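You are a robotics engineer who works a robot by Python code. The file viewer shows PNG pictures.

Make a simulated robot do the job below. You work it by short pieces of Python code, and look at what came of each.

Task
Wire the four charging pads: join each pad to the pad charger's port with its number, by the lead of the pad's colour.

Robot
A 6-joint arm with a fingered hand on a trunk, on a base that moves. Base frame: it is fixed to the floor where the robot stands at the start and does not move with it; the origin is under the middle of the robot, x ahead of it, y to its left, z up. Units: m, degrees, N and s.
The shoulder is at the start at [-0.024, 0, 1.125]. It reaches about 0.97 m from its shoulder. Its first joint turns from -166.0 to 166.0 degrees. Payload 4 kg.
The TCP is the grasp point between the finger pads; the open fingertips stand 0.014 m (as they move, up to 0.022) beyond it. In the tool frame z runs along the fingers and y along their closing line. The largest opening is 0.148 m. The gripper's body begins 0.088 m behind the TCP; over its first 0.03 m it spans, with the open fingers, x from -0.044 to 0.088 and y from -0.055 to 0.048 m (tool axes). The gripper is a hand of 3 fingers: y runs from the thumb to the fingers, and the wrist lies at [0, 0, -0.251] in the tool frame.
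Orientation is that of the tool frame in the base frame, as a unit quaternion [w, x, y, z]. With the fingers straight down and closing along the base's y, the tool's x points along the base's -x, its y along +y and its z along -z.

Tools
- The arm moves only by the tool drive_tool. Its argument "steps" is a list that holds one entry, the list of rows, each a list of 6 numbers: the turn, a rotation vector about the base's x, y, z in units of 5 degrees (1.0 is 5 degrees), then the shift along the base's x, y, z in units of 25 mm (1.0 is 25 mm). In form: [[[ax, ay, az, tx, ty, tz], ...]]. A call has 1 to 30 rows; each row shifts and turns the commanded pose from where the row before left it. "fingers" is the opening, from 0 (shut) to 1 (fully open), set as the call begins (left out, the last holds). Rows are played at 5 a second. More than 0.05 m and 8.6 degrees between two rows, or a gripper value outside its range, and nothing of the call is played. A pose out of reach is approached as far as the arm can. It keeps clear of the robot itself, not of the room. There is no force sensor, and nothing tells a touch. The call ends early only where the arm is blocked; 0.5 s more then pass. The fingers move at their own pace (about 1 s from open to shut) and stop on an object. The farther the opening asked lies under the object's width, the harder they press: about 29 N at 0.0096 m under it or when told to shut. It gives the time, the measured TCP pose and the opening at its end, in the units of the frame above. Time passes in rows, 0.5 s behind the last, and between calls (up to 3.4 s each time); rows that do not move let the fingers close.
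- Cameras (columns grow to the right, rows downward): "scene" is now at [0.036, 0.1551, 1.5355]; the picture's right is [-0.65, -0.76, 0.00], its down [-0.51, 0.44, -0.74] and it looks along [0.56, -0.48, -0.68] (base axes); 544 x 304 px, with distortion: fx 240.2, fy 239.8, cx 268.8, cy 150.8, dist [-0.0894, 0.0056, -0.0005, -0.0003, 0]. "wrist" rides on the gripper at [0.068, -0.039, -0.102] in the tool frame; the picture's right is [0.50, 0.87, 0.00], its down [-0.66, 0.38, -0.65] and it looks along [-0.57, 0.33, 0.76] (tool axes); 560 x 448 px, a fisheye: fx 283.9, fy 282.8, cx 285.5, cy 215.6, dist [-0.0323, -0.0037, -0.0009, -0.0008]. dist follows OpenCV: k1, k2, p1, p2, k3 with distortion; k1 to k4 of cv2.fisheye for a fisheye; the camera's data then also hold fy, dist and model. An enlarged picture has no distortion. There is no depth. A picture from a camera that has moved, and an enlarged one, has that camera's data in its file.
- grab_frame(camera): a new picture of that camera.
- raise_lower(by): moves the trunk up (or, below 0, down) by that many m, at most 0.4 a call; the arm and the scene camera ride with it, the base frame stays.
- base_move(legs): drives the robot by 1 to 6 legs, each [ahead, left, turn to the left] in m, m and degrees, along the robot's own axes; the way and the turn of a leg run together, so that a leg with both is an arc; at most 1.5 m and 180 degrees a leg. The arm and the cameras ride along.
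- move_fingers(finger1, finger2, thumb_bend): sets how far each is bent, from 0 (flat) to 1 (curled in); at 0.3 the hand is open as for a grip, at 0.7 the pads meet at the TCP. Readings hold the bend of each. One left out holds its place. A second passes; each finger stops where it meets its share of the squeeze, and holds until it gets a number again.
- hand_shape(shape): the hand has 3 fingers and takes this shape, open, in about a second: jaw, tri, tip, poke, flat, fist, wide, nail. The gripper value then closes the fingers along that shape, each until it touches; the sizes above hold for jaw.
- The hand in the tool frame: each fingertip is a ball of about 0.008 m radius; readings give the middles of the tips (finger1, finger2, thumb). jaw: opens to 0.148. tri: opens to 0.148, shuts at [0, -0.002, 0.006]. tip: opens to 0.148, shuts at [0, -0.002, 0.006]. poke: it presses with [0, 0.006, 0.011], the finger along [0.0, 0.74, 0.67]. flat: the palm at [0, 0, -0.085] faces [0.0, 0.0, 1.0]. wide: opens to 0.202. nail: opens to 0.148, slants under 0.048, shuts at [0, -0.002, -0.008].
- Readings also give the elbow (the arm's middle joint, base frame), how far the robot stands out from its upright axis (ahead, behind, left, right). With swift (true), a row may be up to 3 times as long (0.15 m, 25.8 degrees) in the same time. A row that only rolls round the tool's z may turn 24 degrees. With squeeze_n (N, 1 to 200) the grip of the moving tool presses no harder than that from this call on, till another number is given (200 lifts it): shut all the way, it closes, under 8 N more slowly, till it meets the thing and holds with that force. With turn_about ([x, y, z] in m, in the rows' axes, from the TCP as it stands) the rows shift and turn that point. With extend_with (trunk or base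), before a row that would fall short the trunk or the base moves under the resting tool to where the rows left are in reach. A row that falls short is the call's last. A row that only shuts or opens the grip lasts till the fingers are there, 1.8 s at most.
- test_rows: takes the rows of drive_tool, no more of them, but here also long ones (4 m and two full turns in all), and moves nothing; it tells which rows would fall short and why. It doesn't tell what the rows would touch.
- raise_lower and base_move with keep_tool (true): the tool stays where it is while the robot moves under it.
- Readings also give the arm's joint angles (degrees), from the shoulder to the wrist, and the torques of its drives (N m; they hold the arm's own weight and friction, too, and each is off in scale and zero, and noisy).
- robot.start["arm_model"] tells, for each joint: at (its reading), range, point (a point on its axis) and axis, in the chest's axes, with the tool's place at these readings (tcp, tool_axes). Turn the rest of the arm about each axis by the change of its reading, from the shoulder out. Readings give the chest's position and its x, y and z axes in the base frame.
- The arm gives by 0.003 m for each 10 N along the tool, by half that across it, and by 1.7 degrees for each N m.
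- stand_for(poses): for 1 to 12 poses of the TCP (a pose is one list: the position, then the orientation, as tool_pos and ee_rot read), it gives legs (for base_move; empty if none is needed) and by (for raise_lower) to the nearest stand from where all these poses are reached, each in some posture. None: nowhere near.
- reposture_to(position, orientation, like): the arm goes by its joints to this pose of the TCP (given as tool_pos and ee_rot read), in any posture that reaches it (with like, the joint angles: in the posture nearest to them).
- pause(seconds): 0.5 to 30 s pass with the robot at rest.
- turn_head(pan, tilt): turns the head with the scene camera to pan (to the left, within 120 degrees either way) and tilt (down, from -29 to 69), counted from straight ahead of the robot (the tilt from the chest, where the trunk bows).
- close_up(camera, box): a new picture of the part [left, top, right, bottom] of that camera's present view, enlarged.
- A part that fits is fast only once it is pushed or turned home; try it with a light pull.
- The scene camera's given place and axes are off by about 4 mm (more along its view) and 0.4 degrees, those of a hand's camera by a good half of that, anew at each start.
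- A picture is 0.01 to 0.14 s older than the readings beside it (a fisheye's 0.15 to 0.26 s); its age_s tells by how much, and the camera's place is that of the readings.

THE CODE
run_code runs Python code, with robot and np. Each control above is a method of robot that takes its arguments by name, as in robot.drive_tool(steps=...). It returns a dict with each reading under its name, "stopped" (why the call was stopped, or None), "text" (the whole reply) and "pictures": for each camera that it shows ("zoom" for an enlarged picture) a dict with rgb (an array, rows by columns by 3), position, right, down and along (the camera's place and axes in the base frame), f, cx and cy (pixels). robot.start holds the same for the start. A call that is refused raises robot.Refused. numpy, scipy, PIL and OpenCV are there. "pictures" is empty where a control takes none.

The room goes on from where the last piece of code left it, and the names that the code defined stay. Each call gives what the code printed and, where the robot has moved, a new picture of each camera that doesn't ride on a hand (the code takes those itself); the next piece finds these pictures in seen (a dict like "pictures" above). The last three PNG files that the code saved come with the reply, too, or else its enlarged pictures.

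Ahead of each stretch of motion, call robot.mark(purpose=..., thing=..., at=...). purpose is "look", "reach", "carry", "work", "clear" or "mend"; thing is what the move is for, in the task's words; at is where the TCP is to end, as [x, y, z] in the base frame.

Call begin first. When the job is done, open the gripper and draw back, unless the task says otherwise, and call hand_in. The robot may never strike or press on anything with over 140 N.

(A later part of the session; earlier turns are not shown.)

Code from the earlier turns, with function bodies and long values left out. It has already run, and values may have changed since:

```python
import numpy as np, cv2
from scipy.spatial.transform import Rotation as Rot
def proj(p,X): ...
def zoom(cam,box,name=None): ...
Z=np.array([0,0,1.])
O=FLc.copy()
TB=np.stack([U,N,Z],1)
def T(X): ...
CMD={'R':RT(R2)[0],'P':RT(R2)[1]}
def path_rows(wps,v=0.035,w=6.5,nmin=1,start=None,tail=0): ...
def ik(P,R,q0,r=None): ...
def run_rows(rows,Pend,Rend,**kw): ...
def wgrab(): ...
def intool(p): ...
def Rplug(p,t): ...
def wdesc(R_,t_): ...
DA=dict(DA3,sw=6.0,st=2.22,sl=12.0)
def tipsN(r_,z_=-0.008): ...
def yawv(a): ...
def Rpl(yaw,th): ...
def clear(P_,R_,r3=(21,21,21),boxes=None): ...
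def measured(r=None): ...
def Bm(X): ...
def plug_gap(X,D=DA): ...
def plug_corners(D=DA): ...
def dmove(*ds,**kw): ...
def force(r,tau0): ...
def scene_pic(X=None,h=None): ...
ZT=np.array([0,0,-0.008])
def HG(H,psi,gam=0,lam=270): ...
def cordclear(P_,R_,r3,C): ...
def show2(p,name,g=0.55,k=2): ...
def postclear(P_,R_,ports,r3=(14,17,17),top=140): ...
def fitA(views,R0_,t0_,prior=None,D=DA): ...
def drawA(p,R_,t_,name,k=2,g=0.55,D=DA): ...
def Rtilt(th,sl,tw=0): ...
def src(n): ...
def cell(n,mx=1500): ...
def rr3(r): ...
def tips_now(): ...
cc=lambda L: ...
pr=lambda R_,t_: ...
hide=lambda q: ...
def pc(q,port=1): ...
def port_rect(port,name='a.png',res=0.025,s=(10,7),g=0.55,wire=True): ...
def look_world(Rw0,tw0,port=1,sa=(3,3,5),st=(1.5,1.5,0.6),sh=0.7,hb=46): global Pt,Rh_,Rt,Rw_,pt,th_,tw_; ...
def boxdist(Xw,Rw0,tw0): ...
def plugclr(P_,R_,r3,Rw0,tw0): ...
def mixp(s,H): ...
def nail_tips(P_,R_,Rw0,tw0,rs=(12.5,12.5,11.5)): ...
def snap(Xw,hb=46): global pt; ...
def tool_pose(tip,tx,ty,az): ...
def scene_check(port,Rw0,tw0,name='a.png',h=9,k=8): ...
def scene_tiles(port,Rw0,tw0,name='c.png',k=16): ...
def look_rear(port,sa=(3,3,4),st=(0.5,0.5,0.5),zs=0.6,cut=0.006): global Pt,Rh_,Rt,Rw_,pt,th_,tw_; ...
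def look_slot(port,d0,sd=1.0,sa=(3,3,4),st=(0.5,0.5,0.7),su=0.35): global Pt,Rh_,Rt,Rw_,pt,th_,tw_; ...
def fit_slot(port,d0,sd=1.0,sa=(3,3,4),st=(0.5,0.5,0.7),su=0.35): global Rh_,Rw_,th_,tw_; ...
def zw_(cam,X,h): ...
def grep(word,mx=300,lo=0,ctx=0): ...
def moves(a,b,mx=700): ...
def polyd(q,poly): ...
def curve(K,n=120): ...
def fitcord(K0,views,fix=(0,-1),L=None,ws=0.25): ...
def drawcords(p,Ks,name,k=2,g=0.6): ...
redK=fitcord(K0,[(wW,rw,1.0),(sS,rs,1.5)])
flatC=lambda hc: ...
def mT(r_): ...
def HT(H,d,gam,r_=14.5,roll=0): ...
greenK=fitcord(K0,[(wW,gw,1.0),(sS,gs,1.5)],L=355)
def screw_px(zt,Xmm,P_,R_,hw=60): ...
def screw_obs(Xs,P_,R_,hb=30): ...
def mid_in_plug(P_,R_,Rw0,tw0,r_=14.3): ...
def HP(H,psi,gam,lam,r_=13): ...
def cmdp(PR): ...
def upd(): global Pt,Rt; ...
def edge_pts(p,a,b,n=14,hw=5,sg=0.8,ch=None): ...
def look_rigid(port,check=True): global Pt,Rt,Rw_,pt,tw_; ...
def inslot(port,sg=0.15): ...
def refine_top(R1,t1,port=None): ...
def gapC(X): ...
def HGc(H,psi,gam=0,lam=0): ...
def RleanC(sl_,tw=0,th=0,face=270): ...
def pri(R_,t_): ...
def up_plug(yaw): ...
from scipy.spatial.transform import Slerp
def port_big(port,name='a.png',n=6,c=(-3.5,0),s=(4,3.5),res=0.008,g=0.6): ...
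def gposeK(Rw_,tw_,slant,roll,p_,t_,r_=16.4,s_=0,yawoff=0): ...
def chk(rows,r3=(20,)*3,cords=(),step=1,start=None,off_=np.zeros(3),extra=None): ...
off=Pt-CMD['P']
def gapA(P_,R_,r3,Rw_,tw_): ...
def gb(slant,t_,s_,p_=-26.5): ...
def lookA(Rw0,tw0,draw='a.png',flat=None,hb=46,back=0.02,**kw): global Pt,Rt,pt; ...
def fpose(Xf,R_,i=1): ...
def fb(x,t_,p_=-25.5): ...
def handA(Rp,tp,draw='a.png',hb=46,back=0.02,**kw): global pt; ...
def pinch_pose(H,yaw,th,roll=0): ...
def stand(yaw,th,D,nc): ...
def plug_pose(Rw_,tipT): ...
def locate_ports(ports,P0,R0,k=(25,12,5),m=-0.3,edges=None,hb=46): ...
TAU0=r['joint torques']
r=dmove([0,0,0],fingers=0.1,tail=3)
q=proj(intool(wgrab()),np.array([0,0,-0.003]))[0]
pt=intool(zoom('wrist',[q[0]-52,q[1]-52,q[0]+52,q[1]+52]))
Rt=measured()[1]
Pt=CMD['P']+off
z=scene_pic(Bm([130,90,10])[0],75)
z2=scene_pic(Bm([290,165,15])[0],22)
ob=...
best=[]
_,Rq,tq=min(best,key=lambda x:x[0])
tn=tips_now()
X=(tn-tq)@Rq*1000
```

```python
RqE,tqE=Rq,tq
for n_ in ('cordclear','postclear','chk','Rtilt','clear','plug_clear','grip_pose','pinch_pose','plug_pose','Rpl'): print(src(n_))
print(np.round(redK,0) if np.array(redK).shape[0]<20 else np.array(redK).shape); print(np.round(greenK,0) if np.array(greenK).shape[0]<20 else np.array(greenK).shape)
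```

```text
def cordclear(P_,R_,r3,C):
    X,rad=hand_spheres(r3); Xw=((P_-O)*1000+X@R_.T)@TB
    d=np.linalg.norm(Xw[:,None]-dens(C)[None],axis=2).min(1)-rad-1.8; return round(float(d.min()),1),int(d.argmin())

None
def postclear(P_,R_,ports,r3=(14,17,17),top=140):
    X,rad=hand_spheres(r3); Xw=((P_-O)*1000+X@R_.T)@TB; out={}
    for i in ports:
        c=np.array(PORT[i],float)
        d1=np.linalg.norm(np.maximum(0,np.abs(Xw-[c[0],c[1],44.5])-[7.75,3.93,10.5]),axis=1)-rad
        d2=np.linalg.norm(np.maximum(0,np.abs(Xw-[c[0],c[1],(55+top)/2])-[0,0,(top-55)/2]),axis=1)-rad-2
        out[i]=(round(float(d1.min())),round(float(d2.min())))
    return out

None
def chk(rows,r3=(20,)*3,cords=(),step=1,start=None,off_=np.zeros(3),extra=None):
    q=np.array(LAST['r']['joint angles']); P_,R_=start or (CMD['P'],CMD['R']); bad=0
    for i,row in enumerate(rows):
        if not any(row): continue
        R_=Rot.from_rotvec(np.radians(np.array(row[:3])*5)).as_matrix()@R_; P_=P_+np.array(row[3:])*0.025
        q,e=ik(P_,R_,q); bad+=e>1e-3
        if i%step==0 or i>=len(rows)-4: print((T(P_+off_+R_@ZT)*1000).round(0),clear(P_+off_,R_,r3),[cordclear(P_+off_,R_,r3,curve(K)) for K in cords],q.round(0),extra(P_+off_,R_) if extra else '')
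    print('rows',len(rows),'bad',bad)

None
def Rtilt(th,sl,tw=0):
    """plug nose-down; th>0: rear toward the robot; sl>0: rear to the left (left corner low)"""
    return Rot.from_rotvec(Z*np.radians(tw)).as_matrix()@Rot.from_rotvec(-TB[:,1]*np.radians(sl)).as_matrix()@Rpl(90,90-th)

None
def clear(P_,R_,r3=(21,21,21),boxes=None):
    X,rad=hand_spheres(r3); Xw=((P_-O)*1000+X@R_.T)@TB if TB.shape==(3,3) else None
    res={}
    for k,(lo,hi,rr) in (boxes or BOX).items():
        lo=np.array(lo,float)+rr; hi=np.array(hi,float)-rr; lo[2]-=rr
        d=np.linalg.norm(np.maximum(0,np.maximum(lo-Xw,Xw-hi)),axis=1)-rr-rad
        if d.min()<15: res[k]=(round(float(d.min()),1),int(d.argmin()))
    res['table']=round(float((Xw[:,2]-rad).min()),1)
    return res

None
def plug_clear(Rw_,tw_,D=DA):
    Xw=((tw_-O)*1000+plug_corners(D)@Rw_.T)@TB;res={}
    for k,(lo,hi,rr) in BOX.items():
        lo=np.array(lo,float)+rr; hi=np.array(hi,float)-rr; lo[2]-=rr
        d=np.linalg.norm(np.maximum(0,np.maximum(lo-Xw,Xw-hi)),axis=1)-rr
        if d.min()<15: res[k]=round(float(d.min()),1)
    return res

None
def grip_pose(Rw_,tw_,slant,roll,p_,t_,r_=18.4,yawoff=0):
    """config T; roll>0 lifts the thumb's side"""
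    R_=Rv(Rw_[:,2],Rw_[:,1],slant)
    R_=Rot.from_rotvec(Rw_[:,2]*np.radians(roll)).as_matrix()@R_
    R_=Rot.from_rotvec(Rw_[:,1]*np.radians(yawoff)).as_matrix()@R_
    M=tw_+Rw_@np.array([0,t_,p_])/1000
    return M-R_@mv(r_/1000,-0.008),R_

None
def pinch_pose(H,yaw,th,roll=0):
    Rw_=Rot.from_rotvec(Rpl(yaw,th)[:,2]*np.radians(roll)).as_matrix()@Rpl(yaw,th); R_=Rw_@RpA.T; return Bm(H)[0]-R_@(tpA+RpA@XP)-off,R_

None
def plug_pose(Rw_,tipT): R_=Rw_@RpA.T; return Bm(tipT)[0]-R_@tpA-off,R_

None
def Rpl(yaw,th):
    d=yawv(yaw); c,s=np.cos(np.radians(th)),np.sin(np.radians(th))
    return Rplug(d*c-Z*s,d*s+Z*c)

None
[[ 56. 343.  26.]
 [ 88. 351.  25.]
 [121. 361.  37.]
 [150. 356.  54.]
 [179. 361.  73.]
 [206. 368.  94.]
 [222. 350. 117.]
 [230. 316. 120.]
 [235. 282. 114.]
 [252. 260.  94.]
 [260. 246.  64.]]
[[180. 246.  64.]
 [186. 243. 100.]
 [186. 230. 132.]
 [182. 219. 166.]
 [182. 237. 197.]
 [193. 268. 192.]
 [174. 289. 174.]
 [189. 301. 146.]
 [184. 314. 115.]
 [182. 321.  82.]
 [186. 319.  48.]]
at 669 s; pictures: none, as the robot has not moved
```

```python
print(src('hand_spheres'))
for slant in (33,25):
  for th,hh in ((33,36),(22,33),(14,33),(5,30),(0,25)):
    Rw_=Rtilt(th,0); tw_=Bm([219.5,246.3,hh])[0]
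    P_,R_=gposeK(Rw_,tw_,slant,0,-27,-4,14.5)
    X=(P_+tipsN(0.0145)@R_.T-tw_)@Rw_*1000
    print(slant,th,'lean',slant-th,clear(P_,R_,(14.5,)*3),postclear(P_,R_,[1,3],(14.5,)*3,100),[cordclear(P_,R_,(14.5,)*3,curve(K)) for K in (redK,greenK)],ik(P_,R_,np.array([15,42,0,90,0,35,-30.]))[0].round(0))
print(X.round(1))
```

```text
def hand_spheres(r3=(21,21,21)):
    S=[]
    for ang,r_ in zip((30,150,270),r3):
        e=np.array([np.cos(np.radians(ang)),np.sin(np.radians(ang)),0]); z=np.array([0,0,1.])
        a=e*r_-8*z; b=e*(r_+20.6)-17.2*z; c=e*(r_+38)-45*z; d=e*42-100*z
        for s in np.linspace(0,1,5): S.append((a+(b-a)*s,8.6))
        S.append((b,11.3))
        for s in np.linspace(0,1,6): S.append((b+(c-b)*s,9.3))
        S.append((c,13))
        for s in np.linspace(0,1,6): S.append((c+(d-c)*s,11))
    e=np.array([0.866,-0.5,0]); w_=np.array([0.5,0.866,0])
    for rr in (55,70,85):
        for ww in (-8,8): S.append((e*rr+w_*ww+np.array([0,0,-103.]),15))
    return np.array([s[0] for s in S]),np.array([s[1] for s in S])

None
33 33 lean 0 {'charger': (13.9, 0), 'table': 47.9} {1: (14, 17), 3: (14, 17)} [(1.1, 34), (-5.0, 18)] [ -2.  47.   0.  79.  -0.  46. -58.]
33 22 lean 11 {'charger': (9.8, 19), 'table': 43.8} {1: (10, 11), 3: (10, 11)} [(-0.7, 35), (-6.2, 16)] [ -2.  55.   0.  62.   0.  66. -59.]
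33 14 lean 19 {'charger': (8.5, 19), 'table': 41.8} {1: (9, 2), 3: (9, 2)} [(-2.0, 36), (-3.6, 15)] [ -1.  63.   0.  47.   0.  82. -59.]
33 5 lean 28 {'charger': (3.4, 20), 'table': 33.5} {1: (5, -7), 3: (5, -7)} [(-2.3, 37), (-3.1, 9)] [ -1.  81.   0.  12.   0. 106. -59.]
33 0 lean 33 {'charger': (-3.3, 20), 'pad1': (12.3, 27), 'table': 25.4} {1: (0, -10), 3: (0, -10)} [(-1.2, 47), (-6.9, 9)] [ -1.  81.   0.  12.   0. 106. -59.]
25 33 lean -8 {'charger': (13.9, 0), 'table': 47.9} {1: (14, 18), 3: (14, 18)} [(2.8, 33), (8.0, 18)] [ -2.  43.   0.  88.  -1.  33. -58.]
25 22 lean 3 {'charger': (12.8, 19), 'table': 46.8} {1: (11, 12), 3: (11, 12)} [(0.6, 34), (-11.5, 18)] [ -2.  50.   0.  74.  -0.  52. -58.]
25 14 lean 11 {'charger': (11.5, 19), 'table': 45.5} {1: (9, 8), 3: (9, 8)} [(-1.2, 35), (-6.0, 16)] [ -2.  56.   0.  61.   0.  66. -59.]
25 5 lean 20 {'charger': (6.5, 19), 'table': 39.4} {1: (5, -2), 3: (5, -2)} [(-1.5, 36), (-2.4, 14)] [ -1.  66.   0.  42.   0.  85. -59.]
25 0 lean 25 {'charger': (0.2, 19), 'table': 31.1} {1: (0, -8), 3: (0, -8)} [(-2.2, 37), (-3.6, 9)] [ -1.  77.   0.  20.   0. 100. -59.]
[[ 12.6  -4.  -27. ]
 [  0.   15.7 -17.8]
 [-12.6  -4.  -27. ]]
at 669 s; pictures: none, as the robot has not moved
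```

```python
RpA,tpA=RqE,tqE
def Rrol(yaw,th,roll): R_=Rpl(yaw,th); return Rot.from_rotvec(R_[:,2]*np.radians(roll)).as_matrix()@R_
Rw_=Rrol(33,2,-57); print((Rw_[:,1]@TB).round(2))
gR=plug_pose(Rw_,[345,168,12.5]); print(clear(gR[0]+off,gR[1],(15,16,16)),clear(gR[0]+off,gR[1],(20.5,)*3),(T(gR[0]+gR[1]@ZT)*1000).round(1),(gR[1][:,2]@TB).round(2))
Xw=((gR[0]+off+gR[1]@tpA-O)*1000+plug_corners(DA)@Rw_.T)@TB; print(Xw[:,2].min())
H1=T(CMD['P']+CMD['R']@ZT)*1000; Hs=T(gR[0]+gR[1]@ZT)*1000; sl=Slerp([0,1],Rot.from_matrix([CMD['R'],gR[1]]))
rows=path_rows([mixp(0.5,0.5*(H1+Hs)+[0,0,1.5]),gR],v=0.009,w=4,tail=1)
chk(rows,(15,16,16),[redK],off_=off)
```

```text
[-0.44  0.71  0.54]
{'table': 2.0} {'table': 0.7} [315.  149.9  16.3] [-0.09  0.29 -0.95]
5.1277141475891685
[285. 161.  19.] {'charger': (8.5, 27), 'table': 9.5} [(37.7, 31)] [  5.  42.   0. 100.   2.  27. -53.] 
[290. 159.  19.] {'charger': (11.7, 27), 'table': 8.7} [(45.6, 31)] [  6.  41.   0. 103.   6.  24. -56.] 
[296. 158.  18.] {'table': 7.8} [(54.8, 31)] [  8.  40.   0. 105.  13.  20. -62.] 
[302. 156.  18.] {'table': 6.4} [(64.2, 31)] [  9.  40.   0. 107.  22.  16. -70.] 
[308. 154.  17.] {'table': 4.5} [(73.6, 31)] [ 11.  39.   0. 110.  35.  14. -82.] 
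[313. 152.  16.] {'table': 2.8} [(82.0, 31)] [ 12.  39.   0. 111.  52.  12. -98.] 
[315. 151.  15.] {'table': 2.0} [(85.8, 31)] [  12.   39.    0.  112.   60.   12. -106.] 
rows 8 bad 0
at 669 s; pictures: none, as the robot has not moved
```

```python
Rw_=Rrol(33,2,-62); gR=plug_pose(Rw_,[343,172,11.5]); Hs=T(gR[0]+gR[1]@ZT)*1000; sl=Slerp([0,1],Rot.from_matrix([CMD['R'],gR[1]]))
print(clear(gR[0]+off,gR[1],(15,16,16)),clear(gR[0]+off,gR[1],(20.5,)*3))
rows=path_rows([mixp(0.5,0.5*(H1+Hs)+[0,0,1.5]),gR],v=0.009,w=4,tail=1)
chk(rows,(15,16,16),[redK],off_=off,step=3)
robot.mark(purpose='mend',thing='wide plug of the blue lead: lay it flat, top up, to take it anew',at=[float(x) for x in gR[0]])
r=run_rows(rows,*gR)
r=dmove([0,0,0],[0,0,1.0],[0,0,3],[0,0,3],fingers=0.17,squeeze_n=200,tail=3)
q=proj(intool(wgrab()),np.array([0,0,0.003]))[0]; pt=intool(zoom('wrist',[q[0]-70,q[1]-60,q[0]+50,q[1]+60])); show2(pt,'b.png',0.55,2)
z=scene_pic(Bm([170,90,10])[0],75); show2(z,'c.png',0.6,2)
```

```text
{'table': 2.2} {'table': 1.3}
[285. 161.  19.] {'charger': (8.3, 27), 'table': 9.4} [(37.8, 31)] [  5.  42.   0. 100.   2.  27. -52.] 
[304. 157.  16.] {'table': 5.2} [(65.3, 31)] [  9.  40.   0. 106.  15.  18. -62.] 
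[310. 156.  15.] {'table': 3.1} [(74.0, 31)] [ 10.  40.   0. 108.  22.  15. -68.] 
[313. 155.  14.] {'table': 2.2} [(78.0, 31)] [ 10.  40.   0. 108.  27.  14. -72.] 
rows 7 bad 0
t 670.4 tcp(T) [313.8387 157.407    6.9   ] err mm(T) [ 1.2687  1.6701 -0.3742] rot err [ 0.0682  0.174  -0.4026] stopped None
 bend [0.72, 0.72, 0.59] tips [[0.0128, 0.0072, -0.0081], [-0.0135, 0.0074, -0.008], [0.0002, -0.0159, -0.0079]] 
 q [10.5, 40.0, 0.0, 108.1, 26.3, 13.7, -70.9] tau [2.44, -19.86, 0.3, -4.48, -0.1, -0.29, -0.13]
t 672.4 tcp(T) [315.3981 157.7792  12.7   ] err mm(T) [ 2.828   2.0422 -1.5742] rot err [-0.1117 -0.0239 -0.2597] stopped None
 bend [0.69, 0.69, 0.56] tips [[0.0188, 0.0099, -0.0086], [-0.0181, 0.0112, -0.0084], [-0.0001, -0.0202, -0.0087]] 
 q [10.5, 39.2, 0.0, 108.4, 25.2, 14.2, -69.9] tau [1.55, -19.61, 0.25, -4.1, 0.05, -0.35, -0.08]
at 672 s; pictures: scene, b.png, c.png
```

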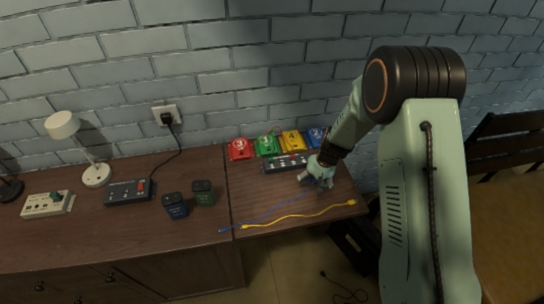

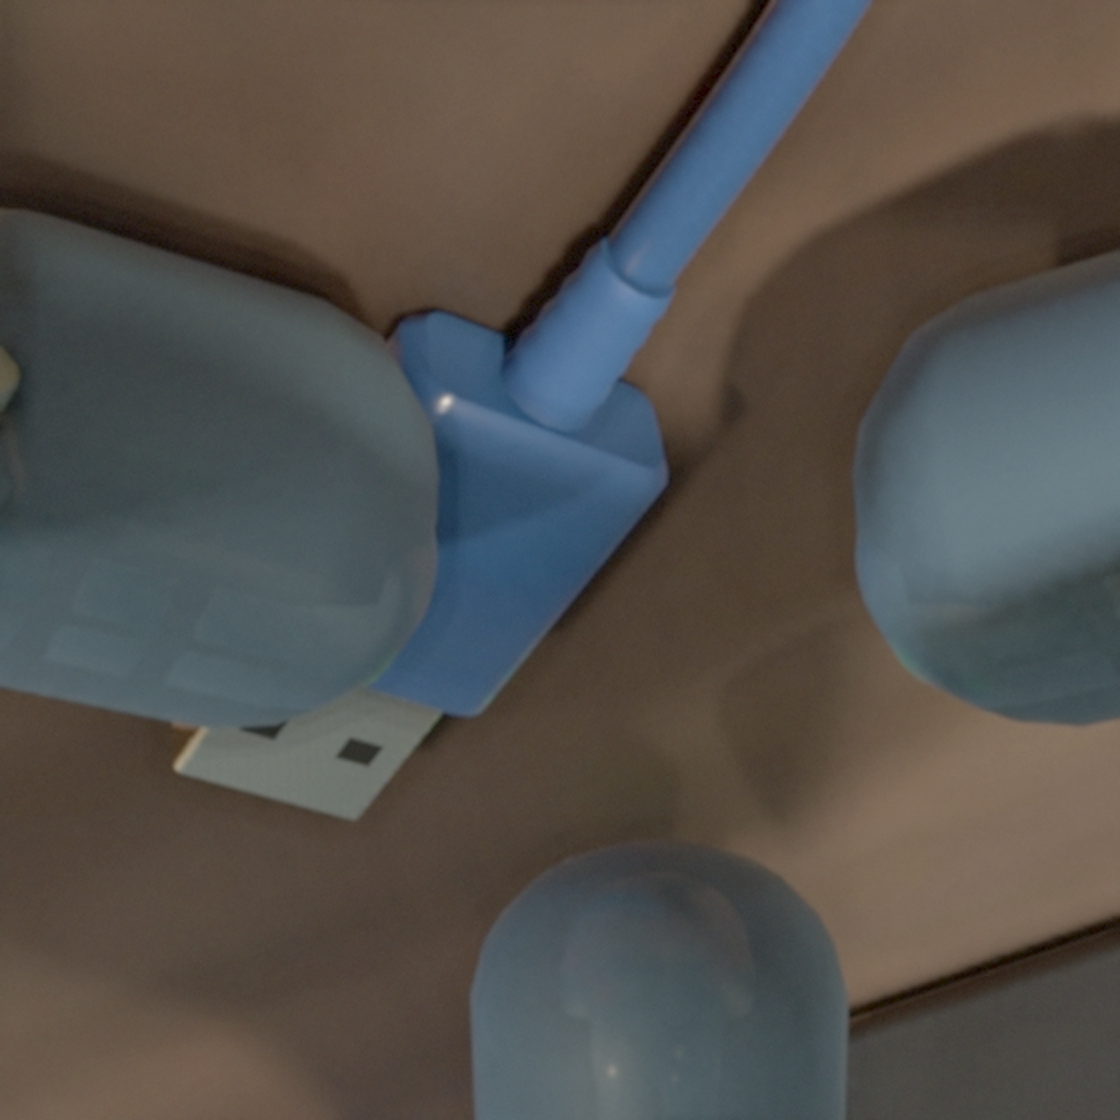

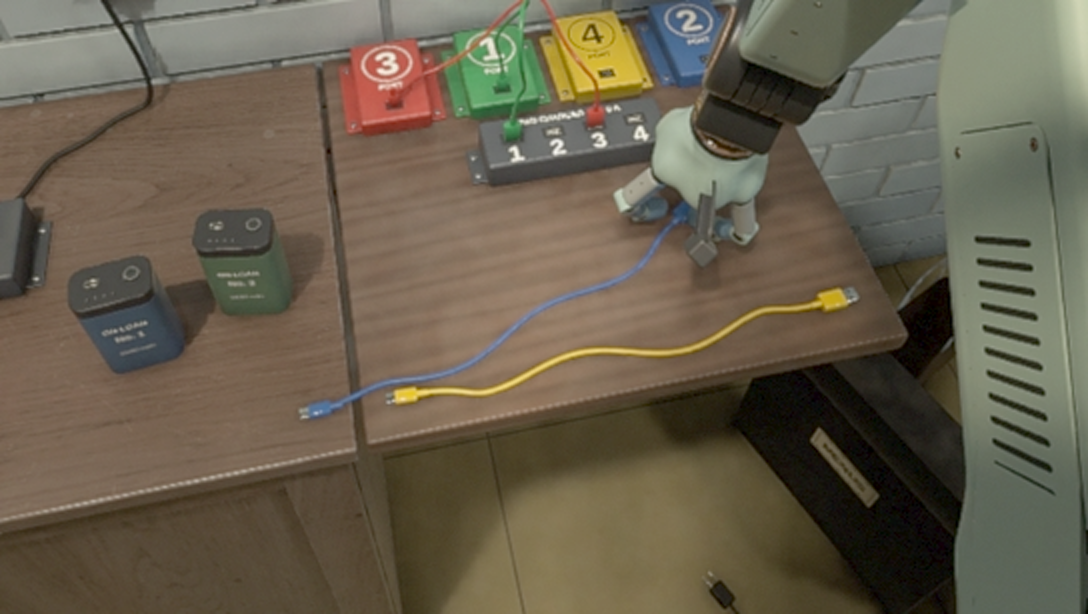

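```python
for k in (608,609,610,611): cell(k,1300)
Rt=measured()[1]; Pt=CMD['P']+off
ob={'body':[(400,325),(432,311),(480,325),(640,388),(660,420),(667,470),(600,560),(540,640),(480,714),(440,712)],'shell':[(195,735),(175,768),(260,793),(357,820),(400,768),(438,718)],'rel':[(520,340),(570,280),(660,325),(630,370)]}
Rq,tq,s=fitA([(pt,ob,2.0)],Rt.T@Rpl(40,0),Rt.T@(Bm([342,170,4])[0]-Pt)); print(wdesc(Rt@Rq,Pt+Rt@tq),s.sd.round(2),round(s.cost,1)); drawA(pt,Rq,tq,'b.png')
```

```text
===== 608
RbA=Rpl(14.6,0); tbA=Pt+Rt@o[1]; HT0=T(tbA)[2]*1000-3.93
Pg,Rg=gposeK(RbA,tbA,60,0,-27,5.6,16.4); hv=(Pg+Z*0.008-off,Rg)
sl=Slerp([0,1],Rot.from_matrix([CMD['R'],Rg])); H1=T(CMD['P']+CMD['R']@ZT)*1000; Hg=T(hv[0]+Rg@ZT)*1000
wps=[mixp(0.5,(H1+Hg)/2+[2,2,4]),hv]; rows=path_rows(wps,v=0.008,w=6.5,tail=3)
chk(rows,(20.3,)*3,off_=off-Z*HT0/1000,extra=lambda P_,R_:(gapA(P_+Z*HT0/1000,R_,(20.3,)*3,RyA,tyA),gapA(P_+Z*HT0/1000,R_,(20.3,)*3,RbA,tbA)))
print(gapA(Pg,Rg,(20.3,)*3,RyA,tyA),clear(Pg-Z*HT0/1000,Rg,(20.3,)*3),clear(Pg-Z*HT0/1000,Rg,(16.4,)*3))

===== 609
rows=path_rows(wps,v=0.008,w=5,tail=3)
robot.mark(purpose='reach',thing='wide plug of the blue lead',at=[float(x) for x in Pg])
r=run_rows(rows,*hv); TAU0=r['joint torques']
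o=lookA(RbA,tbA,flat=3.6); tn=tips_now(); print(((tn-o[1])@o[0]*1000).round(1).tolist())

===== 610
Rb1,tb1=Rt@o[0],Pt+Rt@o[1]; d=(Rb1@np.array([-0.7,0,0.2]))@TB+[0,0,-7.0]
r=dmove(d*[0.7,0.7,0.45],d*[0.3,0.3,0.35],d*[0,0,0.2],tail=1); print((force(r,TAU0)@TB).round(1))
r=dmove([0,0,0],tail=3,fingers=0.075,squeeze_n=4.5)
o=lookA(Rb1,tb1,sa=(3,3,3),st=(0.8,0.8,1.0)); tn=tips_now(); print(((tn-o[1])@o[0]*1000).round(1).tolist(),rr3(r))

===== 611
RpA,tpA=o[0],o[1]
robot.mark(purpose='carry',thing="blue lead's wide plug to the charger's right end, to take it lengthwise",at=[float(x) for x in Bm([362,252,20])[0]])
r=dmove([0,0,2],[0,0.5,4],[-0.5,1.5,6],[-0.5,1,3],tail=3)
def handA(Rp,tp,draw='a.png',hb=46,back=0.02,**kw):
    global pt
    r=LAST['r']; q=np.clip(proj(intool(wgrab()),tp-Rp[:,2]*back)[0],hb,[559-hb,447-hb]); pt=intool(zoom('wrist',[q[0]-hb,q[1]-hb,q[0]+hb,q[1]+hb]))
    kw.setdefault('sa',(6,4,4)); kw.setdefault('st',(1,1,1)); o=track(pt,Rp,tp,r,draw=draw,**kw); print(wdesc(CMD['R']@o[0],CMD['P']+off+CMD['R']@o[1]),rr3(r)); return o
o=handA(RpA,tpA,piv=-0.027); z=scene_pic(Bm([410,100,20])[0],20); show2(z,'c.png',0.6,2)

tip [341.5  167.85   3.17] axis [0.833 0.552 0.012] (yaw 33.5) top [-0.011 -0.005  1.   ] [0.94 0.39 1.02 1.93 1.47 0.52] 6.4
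at 672 s; pictures: b.png
```

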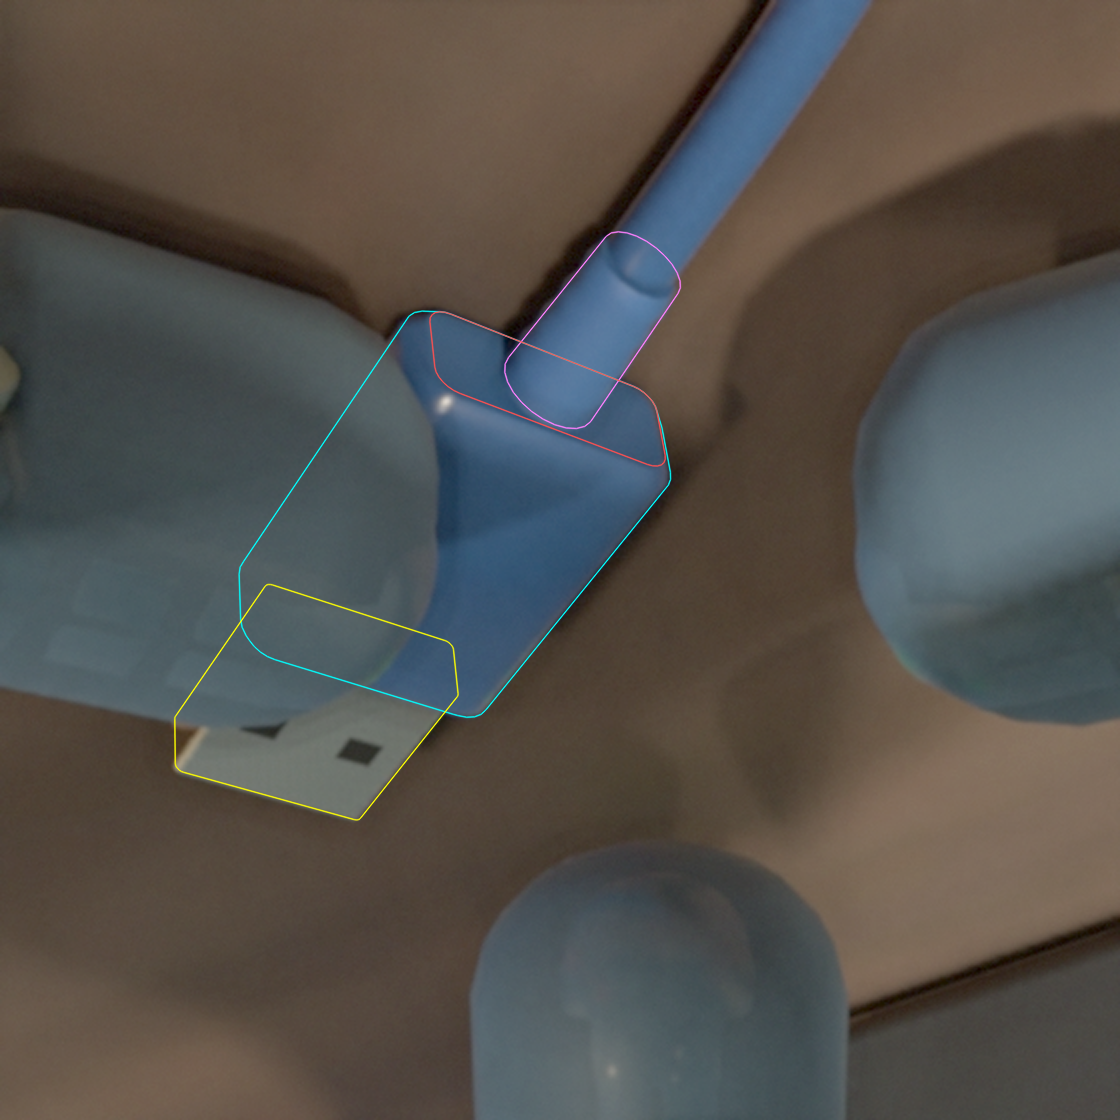

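```python
o=lookA(Rt@Rq,Pt+Rt@tq,flat=3.6); 
yw=np.degrees(np.arctan2(*((Rt@o[0])[:,2]@TB)[[1,0]])); RbA=Rpl(yw,0); tbA=Pt+Rt@o[1]; HT0=T(tbA)[2]*1000-3.93; print(yw,HT0)
Pg,Rg=gposeK(RbA,tbA,60,0,-27,5.6,16.4); hv=(Pg+Z*0.007-off,Rg)
sl=Slerp([0,1],Rot.from_matrix([CMD['R'],Rg])); H1=T(CMD['P']+CMD['R']@ZT)*1000; Hg=T(hv[0]+Rg@ZT)*1000
wps=[mixp(0.5,(H1+Hg)/2+[0,0,2]),hv]; rows=path_rows(wps,v=0.008,w=5.5,tail=3)
chk(rows,(20.3,)*3,off_=off,extra=lambda P_,R_:(gapA(P_,R_,(20.3,)*3,RbA,tbA)))
print(clear(Pg-Z*HT0/1000,Rg,(20.3,)*3),clear(Pg-Z*HT0/1000,Rg,(16.4,)*3))
```

```text
tip [ 5.3  29.95 10.64] slant -84.80 lean 27.59 roll -14.42 score 81/101
tip [ 5.3  29.95 10.64] slant -84.80 lean 27.59 roll -14.42 score 81/101
tip [ 5.3  29.95 10.64] slant -84.80 lean 27.59 roll -14.42 score 81/101
 tips in plug [[14.8, 18.8, -49.6], [16.9, 22.1, -12.8], [-14.3, 14.4, -29.5]] sd [0.28 0.11 0.32] [0.4 0.3 0.1]
tip [341.49 167.51   3.4 ] axis [0.832 0.555 0.006] (yaw 33.7) top [-0.007 -0.001  1.   ]
33.71976406831604 -0.5289819336998902
[314. 155.  21.] {'table': 8.5} [] [ 10.  39.   0. 109.  22.  12. -65.] (4.2, 38)
[315. 155.  22.] {'table': 8.9} [] [  9.  38.   0. 111.   9.   9. -48.] (5.0, 38)
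[317. 156.  22.] {'table': 9.4} [] [  7.  38.   0. 112. -21.   7. -13.] (5.7, 38)
[318. 156.  22.] {'table': 9.6} [] [  6.  38.   0. 113. -56.   8.  27.] (6.2, 38)
[320. 156.  22.] {'table': 9.4} [] [  4.  38.   0. 113. -75.  11.  51.] (6.3, 38)
[321. 156.  22.] {'table': 8.6} [] [  2.  39.   0. 113. -82.  15.  64.] (6.0, 38)
[323. 156.  21.] {'table': 7.7} [] [  1.  40.   0. 113. -85.  20.  72.] (5.5, 38)
[324. 156.  20.] {'table': 6.8} [] [ -1.  40.   0. 112. -86.  24.  77.] (5.0, 38)
[325. 156.  20.] {'table': 6.4} [] [ -2.  41.   0. 112. -85.  25.  78.] (4.8, 38)
rows 12 bad 0
{'table': -0.0} {'table': 0.9}
at 672 s; pictures: a.png
```

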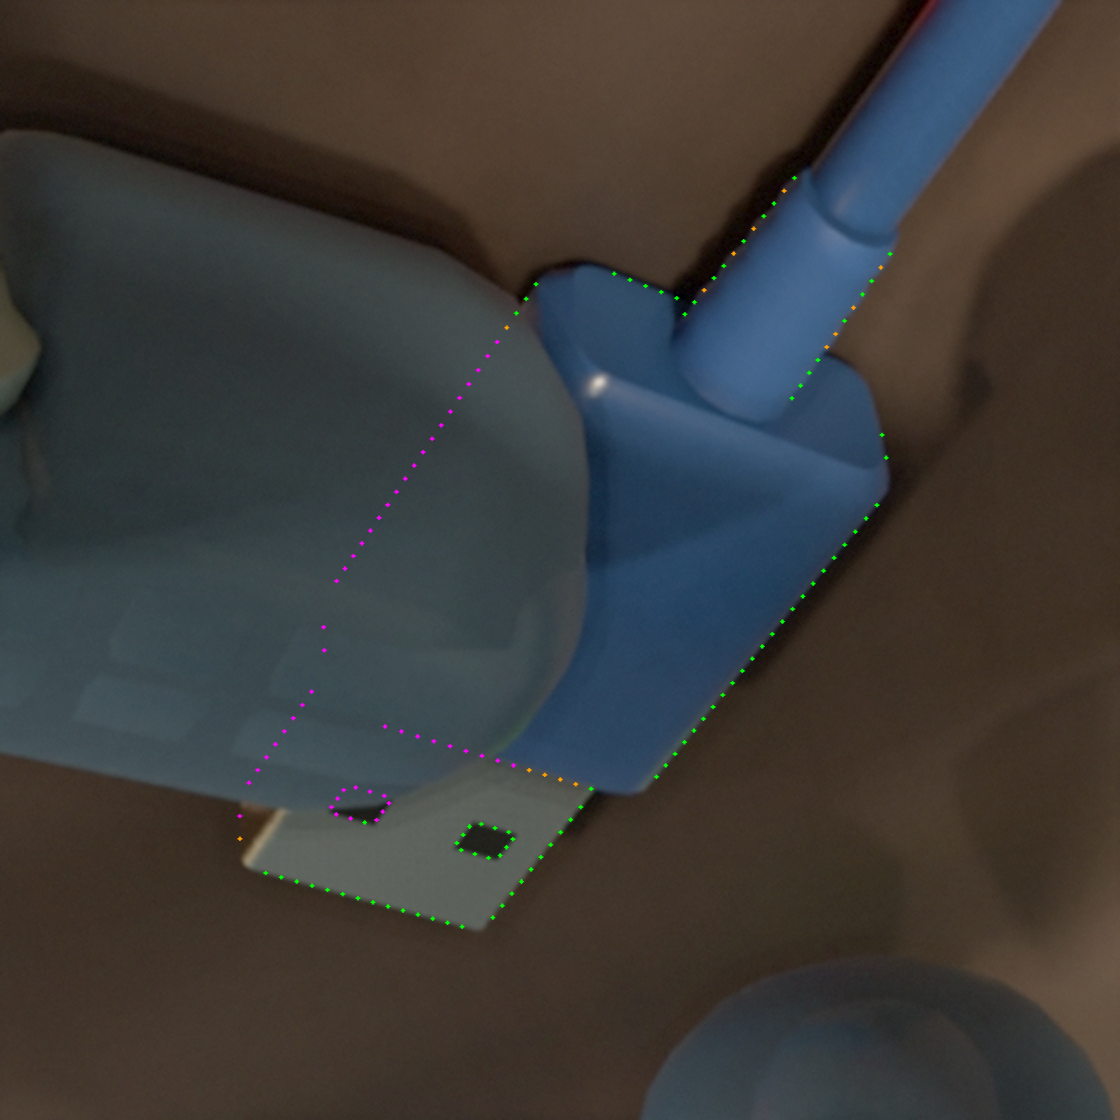

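```python
wps=[HG((H1+Hg)/2+[-1,0,2],172,7,225),hv]; rows=path_rows(wps,v=0.008,w=5.0,tail=3)
chk(rows,(20.3,)*3,off_=off,extra=lambda P_,R_:(gapA(P_,R_,(20.3,)*3,RbA,tbA)))
```

```text
[314. 155.  21.] {'table': 8.8} [] [ 10.  39.   0. 108.  19.  15. -62.] (4.4, 38)
[315. 155.  22.] {'table': 10.0} [] [  9.  39.   0. 107.   8.  17. -47.] (5.8, 38)
[316. 156.  22.] {'table': 11.4} [] [  8.  40.   0. 105.  -1.  20. -34.] (7.3, 38)
[318. 156.  22.] {'table': 12.4} [] [  7.  40.   0. 104.  -8.  22. -23.] (8.4, 38)
[319. 156.  22.] {'table': 11.6} [] [  6.  40.   0. 105. -16.  21. -11.] (8.6, 38)
[320. 156.  22.] {'table': 10.5} [] [  5.  40.   0. 107. -29.  18.   6.] (8.0, 38)
[321. 156.  22.] {'table': 9.5} [] [  3.  39.   0. 108. -46.  18.  26.] (7.0, 0)
[322. 156.  21.] {'table': 8.5} [] [  2.  40.   0. 110. -62.  18.  46.] (6.1, 0)
[323. 156.  21.] {'table': 7.6} [] [  0.  40.   0. 111. -75.  21.  63.] (5.5, 0)
[324. 156.  20.] {'table': 6.8} [] [ -1.  41.   0. 112. -83.  24.  74.] (5.0, 0)
[325. 156.  20.] {'table': 6.4} [] [ -2.  41.   0. 112. -85.  25.  78.] (4.8, 38)
rows 14 bad 0
at 672 s; pictures: none, as the robot has not moved
```

```python
robot.mark(purpose='reach',thing='wide plug of the blue lead',at=[float(x) for x in Pg])
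r=run_rows(rows,*hv); TAU0=r['joint torques']
o=lookA(RbA,tbA,flat=3.6); tn=tips_now(); print(((tn-o[1])@o[0]*1000).round(1).tolist())
print(((Pg+tipsN(0.0203)@Rg.T-tbA)@RbA*1000).round(1).tolist())
```

```text
t 675.3 tcp(T) [328.6779 158.8067  13.2   ] err mm(T) [ 0.476   1.4536 -1.0313] rot err [ 0.0532  0.1844 -0.0463] stopped None
 bend [0.69, 0.69, 0.56] tips [[0.0188, 0.0099, -0.0086], [-0.0181, 0.0112, -0.0084], [-0.0001, -0.0202, -0.0087]] 
 q [-1.3, 41.0, 0.0, 112.0, -85.4, 25.0, 78.5] tau [1.27, -20.28, 0.38, -3.56, -0.13, 0.21, -0.12]
tip [ 7.44  4.84 16.57] slant -40.76 lean 48.59 roll -41.16 score 81/121
tip [ 7.44  4.84 16.58] slant -40.74 lean 48.58 roll -41.25 score 81/121
tip [ 7.44  4.84 16.58] slant -40.74 lean 48.58 roll -41.26 score 81/121
 tips in plug [[18.4, 11.7, -30.1], [1.0, 27.8, -1.8], [-17.1, 12.4, -29.0]] sd [0.15 0.09 0.22] [0.3 0.2 0.2]
tip [341.77 167.15   3.22] axis [ 0.832  0.555 -0.003] (yaw 33.7) top [0.002 0.002 1.   ]
[[18.3, 11.7, -27.6], [1.0, 27.6, -0.5], [-16.6, 11.9, -27.4]]
[[17.6, 4.6, -28.7], [0.0, 19.8, -2.3], [-17.6, 4.6, -28.7]]
at 675 s; pictures: scene, a.png
```

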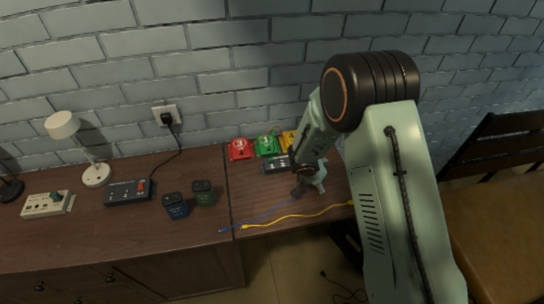

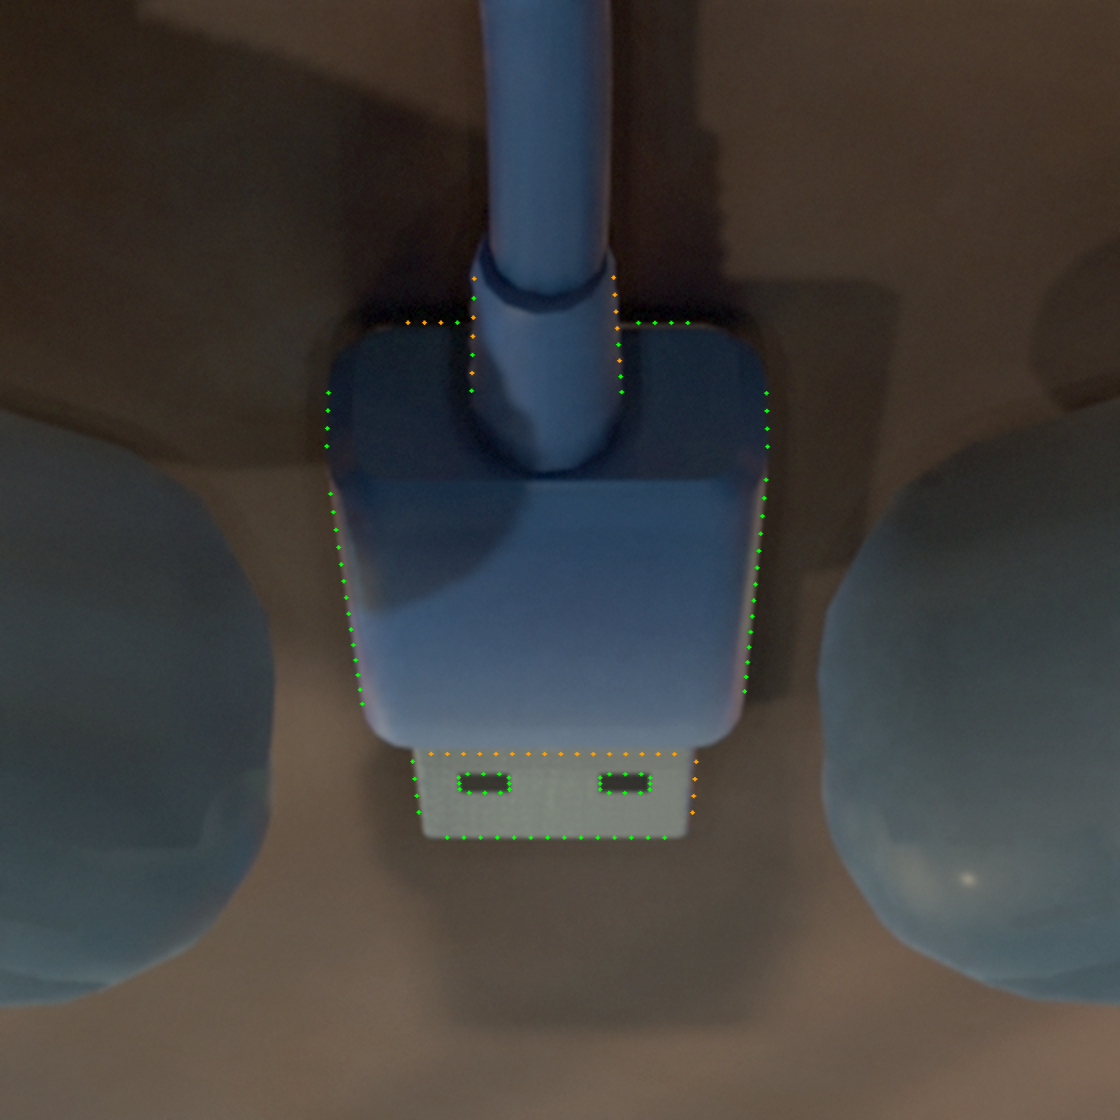

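```python
Rb1,tb1=Rt@o[0],Pt+Rt@o[1]; d=(Rb1@np.array([-0.7,0,0.5]))@TB+[0,0,-6.7]
r=dmove(d*[0.7,0.7,0.45],d*[0.3,0.3,0.35],d*[0,0,0.2],tail=1); print((force(r,TAU0)@TB).round(1))
r=dmove([0,0,0],tail=3,fingers=0.075,squeeze_n=4.5)
o=lookA(Rb1,tb1,sa=(3,3,3),st=(0.8,0.8,1.0)); tn=tips_now(); print(((tn-o[1])@o[0]*1000).round(1).tolist(),rr3(r))
```

```text
t 676.4 tcp(T) [329.5654 157.6141   7.3   ] err mm(T) [ 0.559   0.5654 -0.23  ] rot err [-0.0444 -0.1517 -0.118 ] stopped None
 bend [0.69, 0.69, 0.56] tips [[0.0188, 0.0099, -0.0086], [-0.0181, 0.0112, -0.0084], [-0.0001, -0.0202, -0.0087]] 
 q [-1.4, 42.0, 0.0, 111.7, -86.9, 25.4, 80.2] tau [1.39, -20.11, 0.51, -3.08, -0.18, 0.11, -0.07]
[-0.2 -0.1  0.9]
t 677.7 tcp(T) [329.499  157.4892   7.1   ] err mm(T) [ 0.4926  0.4406 -0.43  ] rot err [-0.0444 -0.1517 -0.118 ] stopped None
 bend [0.71, 0.74, 0.59] tips [[0.0127, 0.009, -0.008], [-0.0108, 0.0062, -0.0115], [0.0005, -0.0159, -0.0083]] 
 q [-1.4, 42.0, 0.0, 111.7, -87.0, 25.4, 80.2] tau [1.69, -20.38, 0.43, -2.99, -0.16, 0.22, -0.12]
tip [11.55  9.05 12.01] slant -46.20 lean 45.09 roll -33.67 score 57/87
tip [11.26  8.86 11.6 ] slant -45.98 lean 44.96 roll -33.67 score 55/86
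tip [11.77  9.18 12.38] slant -45.00 lean 44.61 roll -34.48 score 53/83
 tips in plug [[14.1, 6.3, -29.4], [2.0, 19.4, -13.5], [-13.6, 7.3, -28.8]] sd [0.32 0.17 0.42] [0.4 0.3 0.2]
tip [345.7  166.95   3.37] axis [0.878 0.479 0.013] (yaw 28.6) top [ 0.016 -0.056  0.998]
[[14.4, 7.3, -28.8], [2.3, 18.8, -12.6], [-13.7, 7.4, -27.0]] [15.6 12.5 15.9]
at 678 s; pictures: scene, a.png
```

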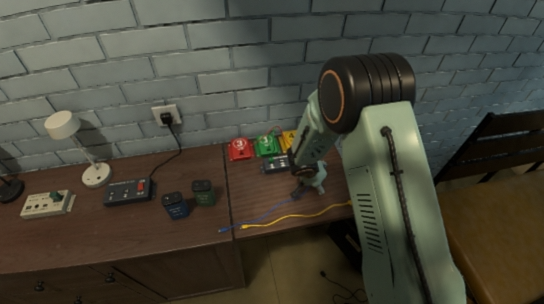

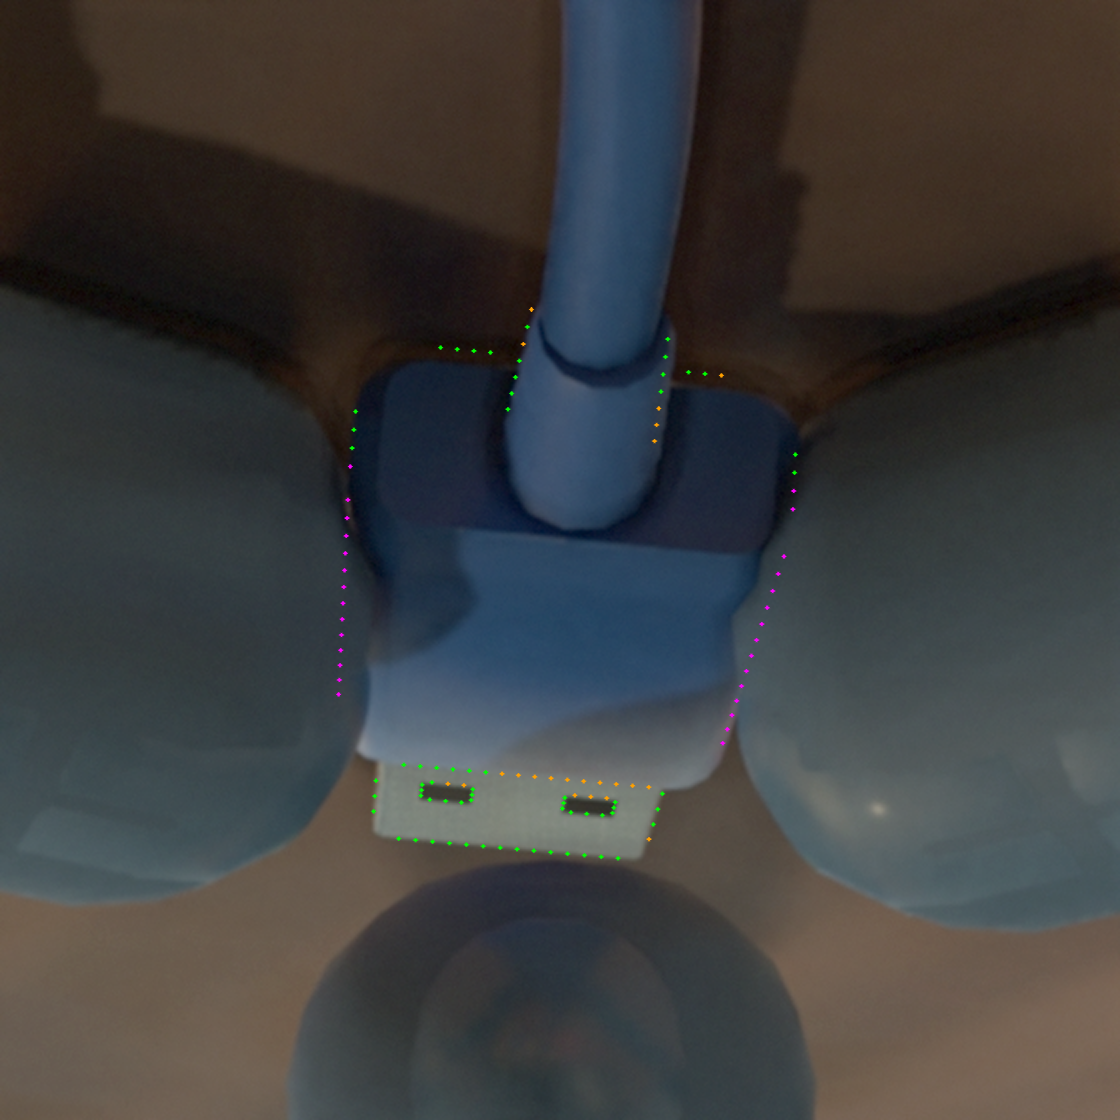

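```python
RpA,tpA=o[0],o[1]
robot.mark(purpose='carry',thing="blue lead's wide plug to the charger's right end, to take it lengthwise",at=[float(x) for x in Bm([362,252,20])[0]])
r=dmove([0,0,2],[0.5,0.3,4],[2,1,5],[2,1,3],tail=3)
o=handA(RpA,tpA,piv=-0.027,sa=(12,4,4)); z=scene_pic(Bm([335,160,20])[0],20); show2(z,'c.png',0.6,2)
```

```text
t 680.1 tcp(T) [333.9217 159.7825  21.3   ] err mm(T) [ 0.4153  0.4339 -0.23  ] rot err [-0.0444 -0.1517 -0.118 ] stopped None
 bend [0.71, 0.74, 0.59] tips [[0.0141, 0.0079, -0.0093], [-0.0108, 0.0062, -0.0115], [0.0005, -0.0159, -0.0083]] 
 q [-0.9, 40.2, 0.0, 112.0, -83.9, 25.3, 76.4] tau [1.9, -19.36, 0.5, -3.72, -0.18, 0.16, -0.12]
tip [12.3   7.1  11.58] slant -41.57 lean 49.03 roll -35.79 score 57/86
tip [12.3   7.1  11.58] slant -41.58 lean 49.03 roll -35.77 score 56/86
tip [12.31  7.1  11.59] slant -41.58 lean 49.03 roll -35.78 score 56/86
 tips in plug [[14.4, 6.0, -29.8], [1.5, 19.2, -12.8], [-13.0, 7.3, -29.4]] sd [0.38 0.2  0.5 ] [0.4 0.3 0.2]
tip [348.62 170.72  17.54] axis [0.831 0.556 0.011] (yaw 33.8) top [ 0.036 -0.073  0.997] [16.2 12.5 15.9]
at 680 s; pictures: scene, a.png, c.png
```

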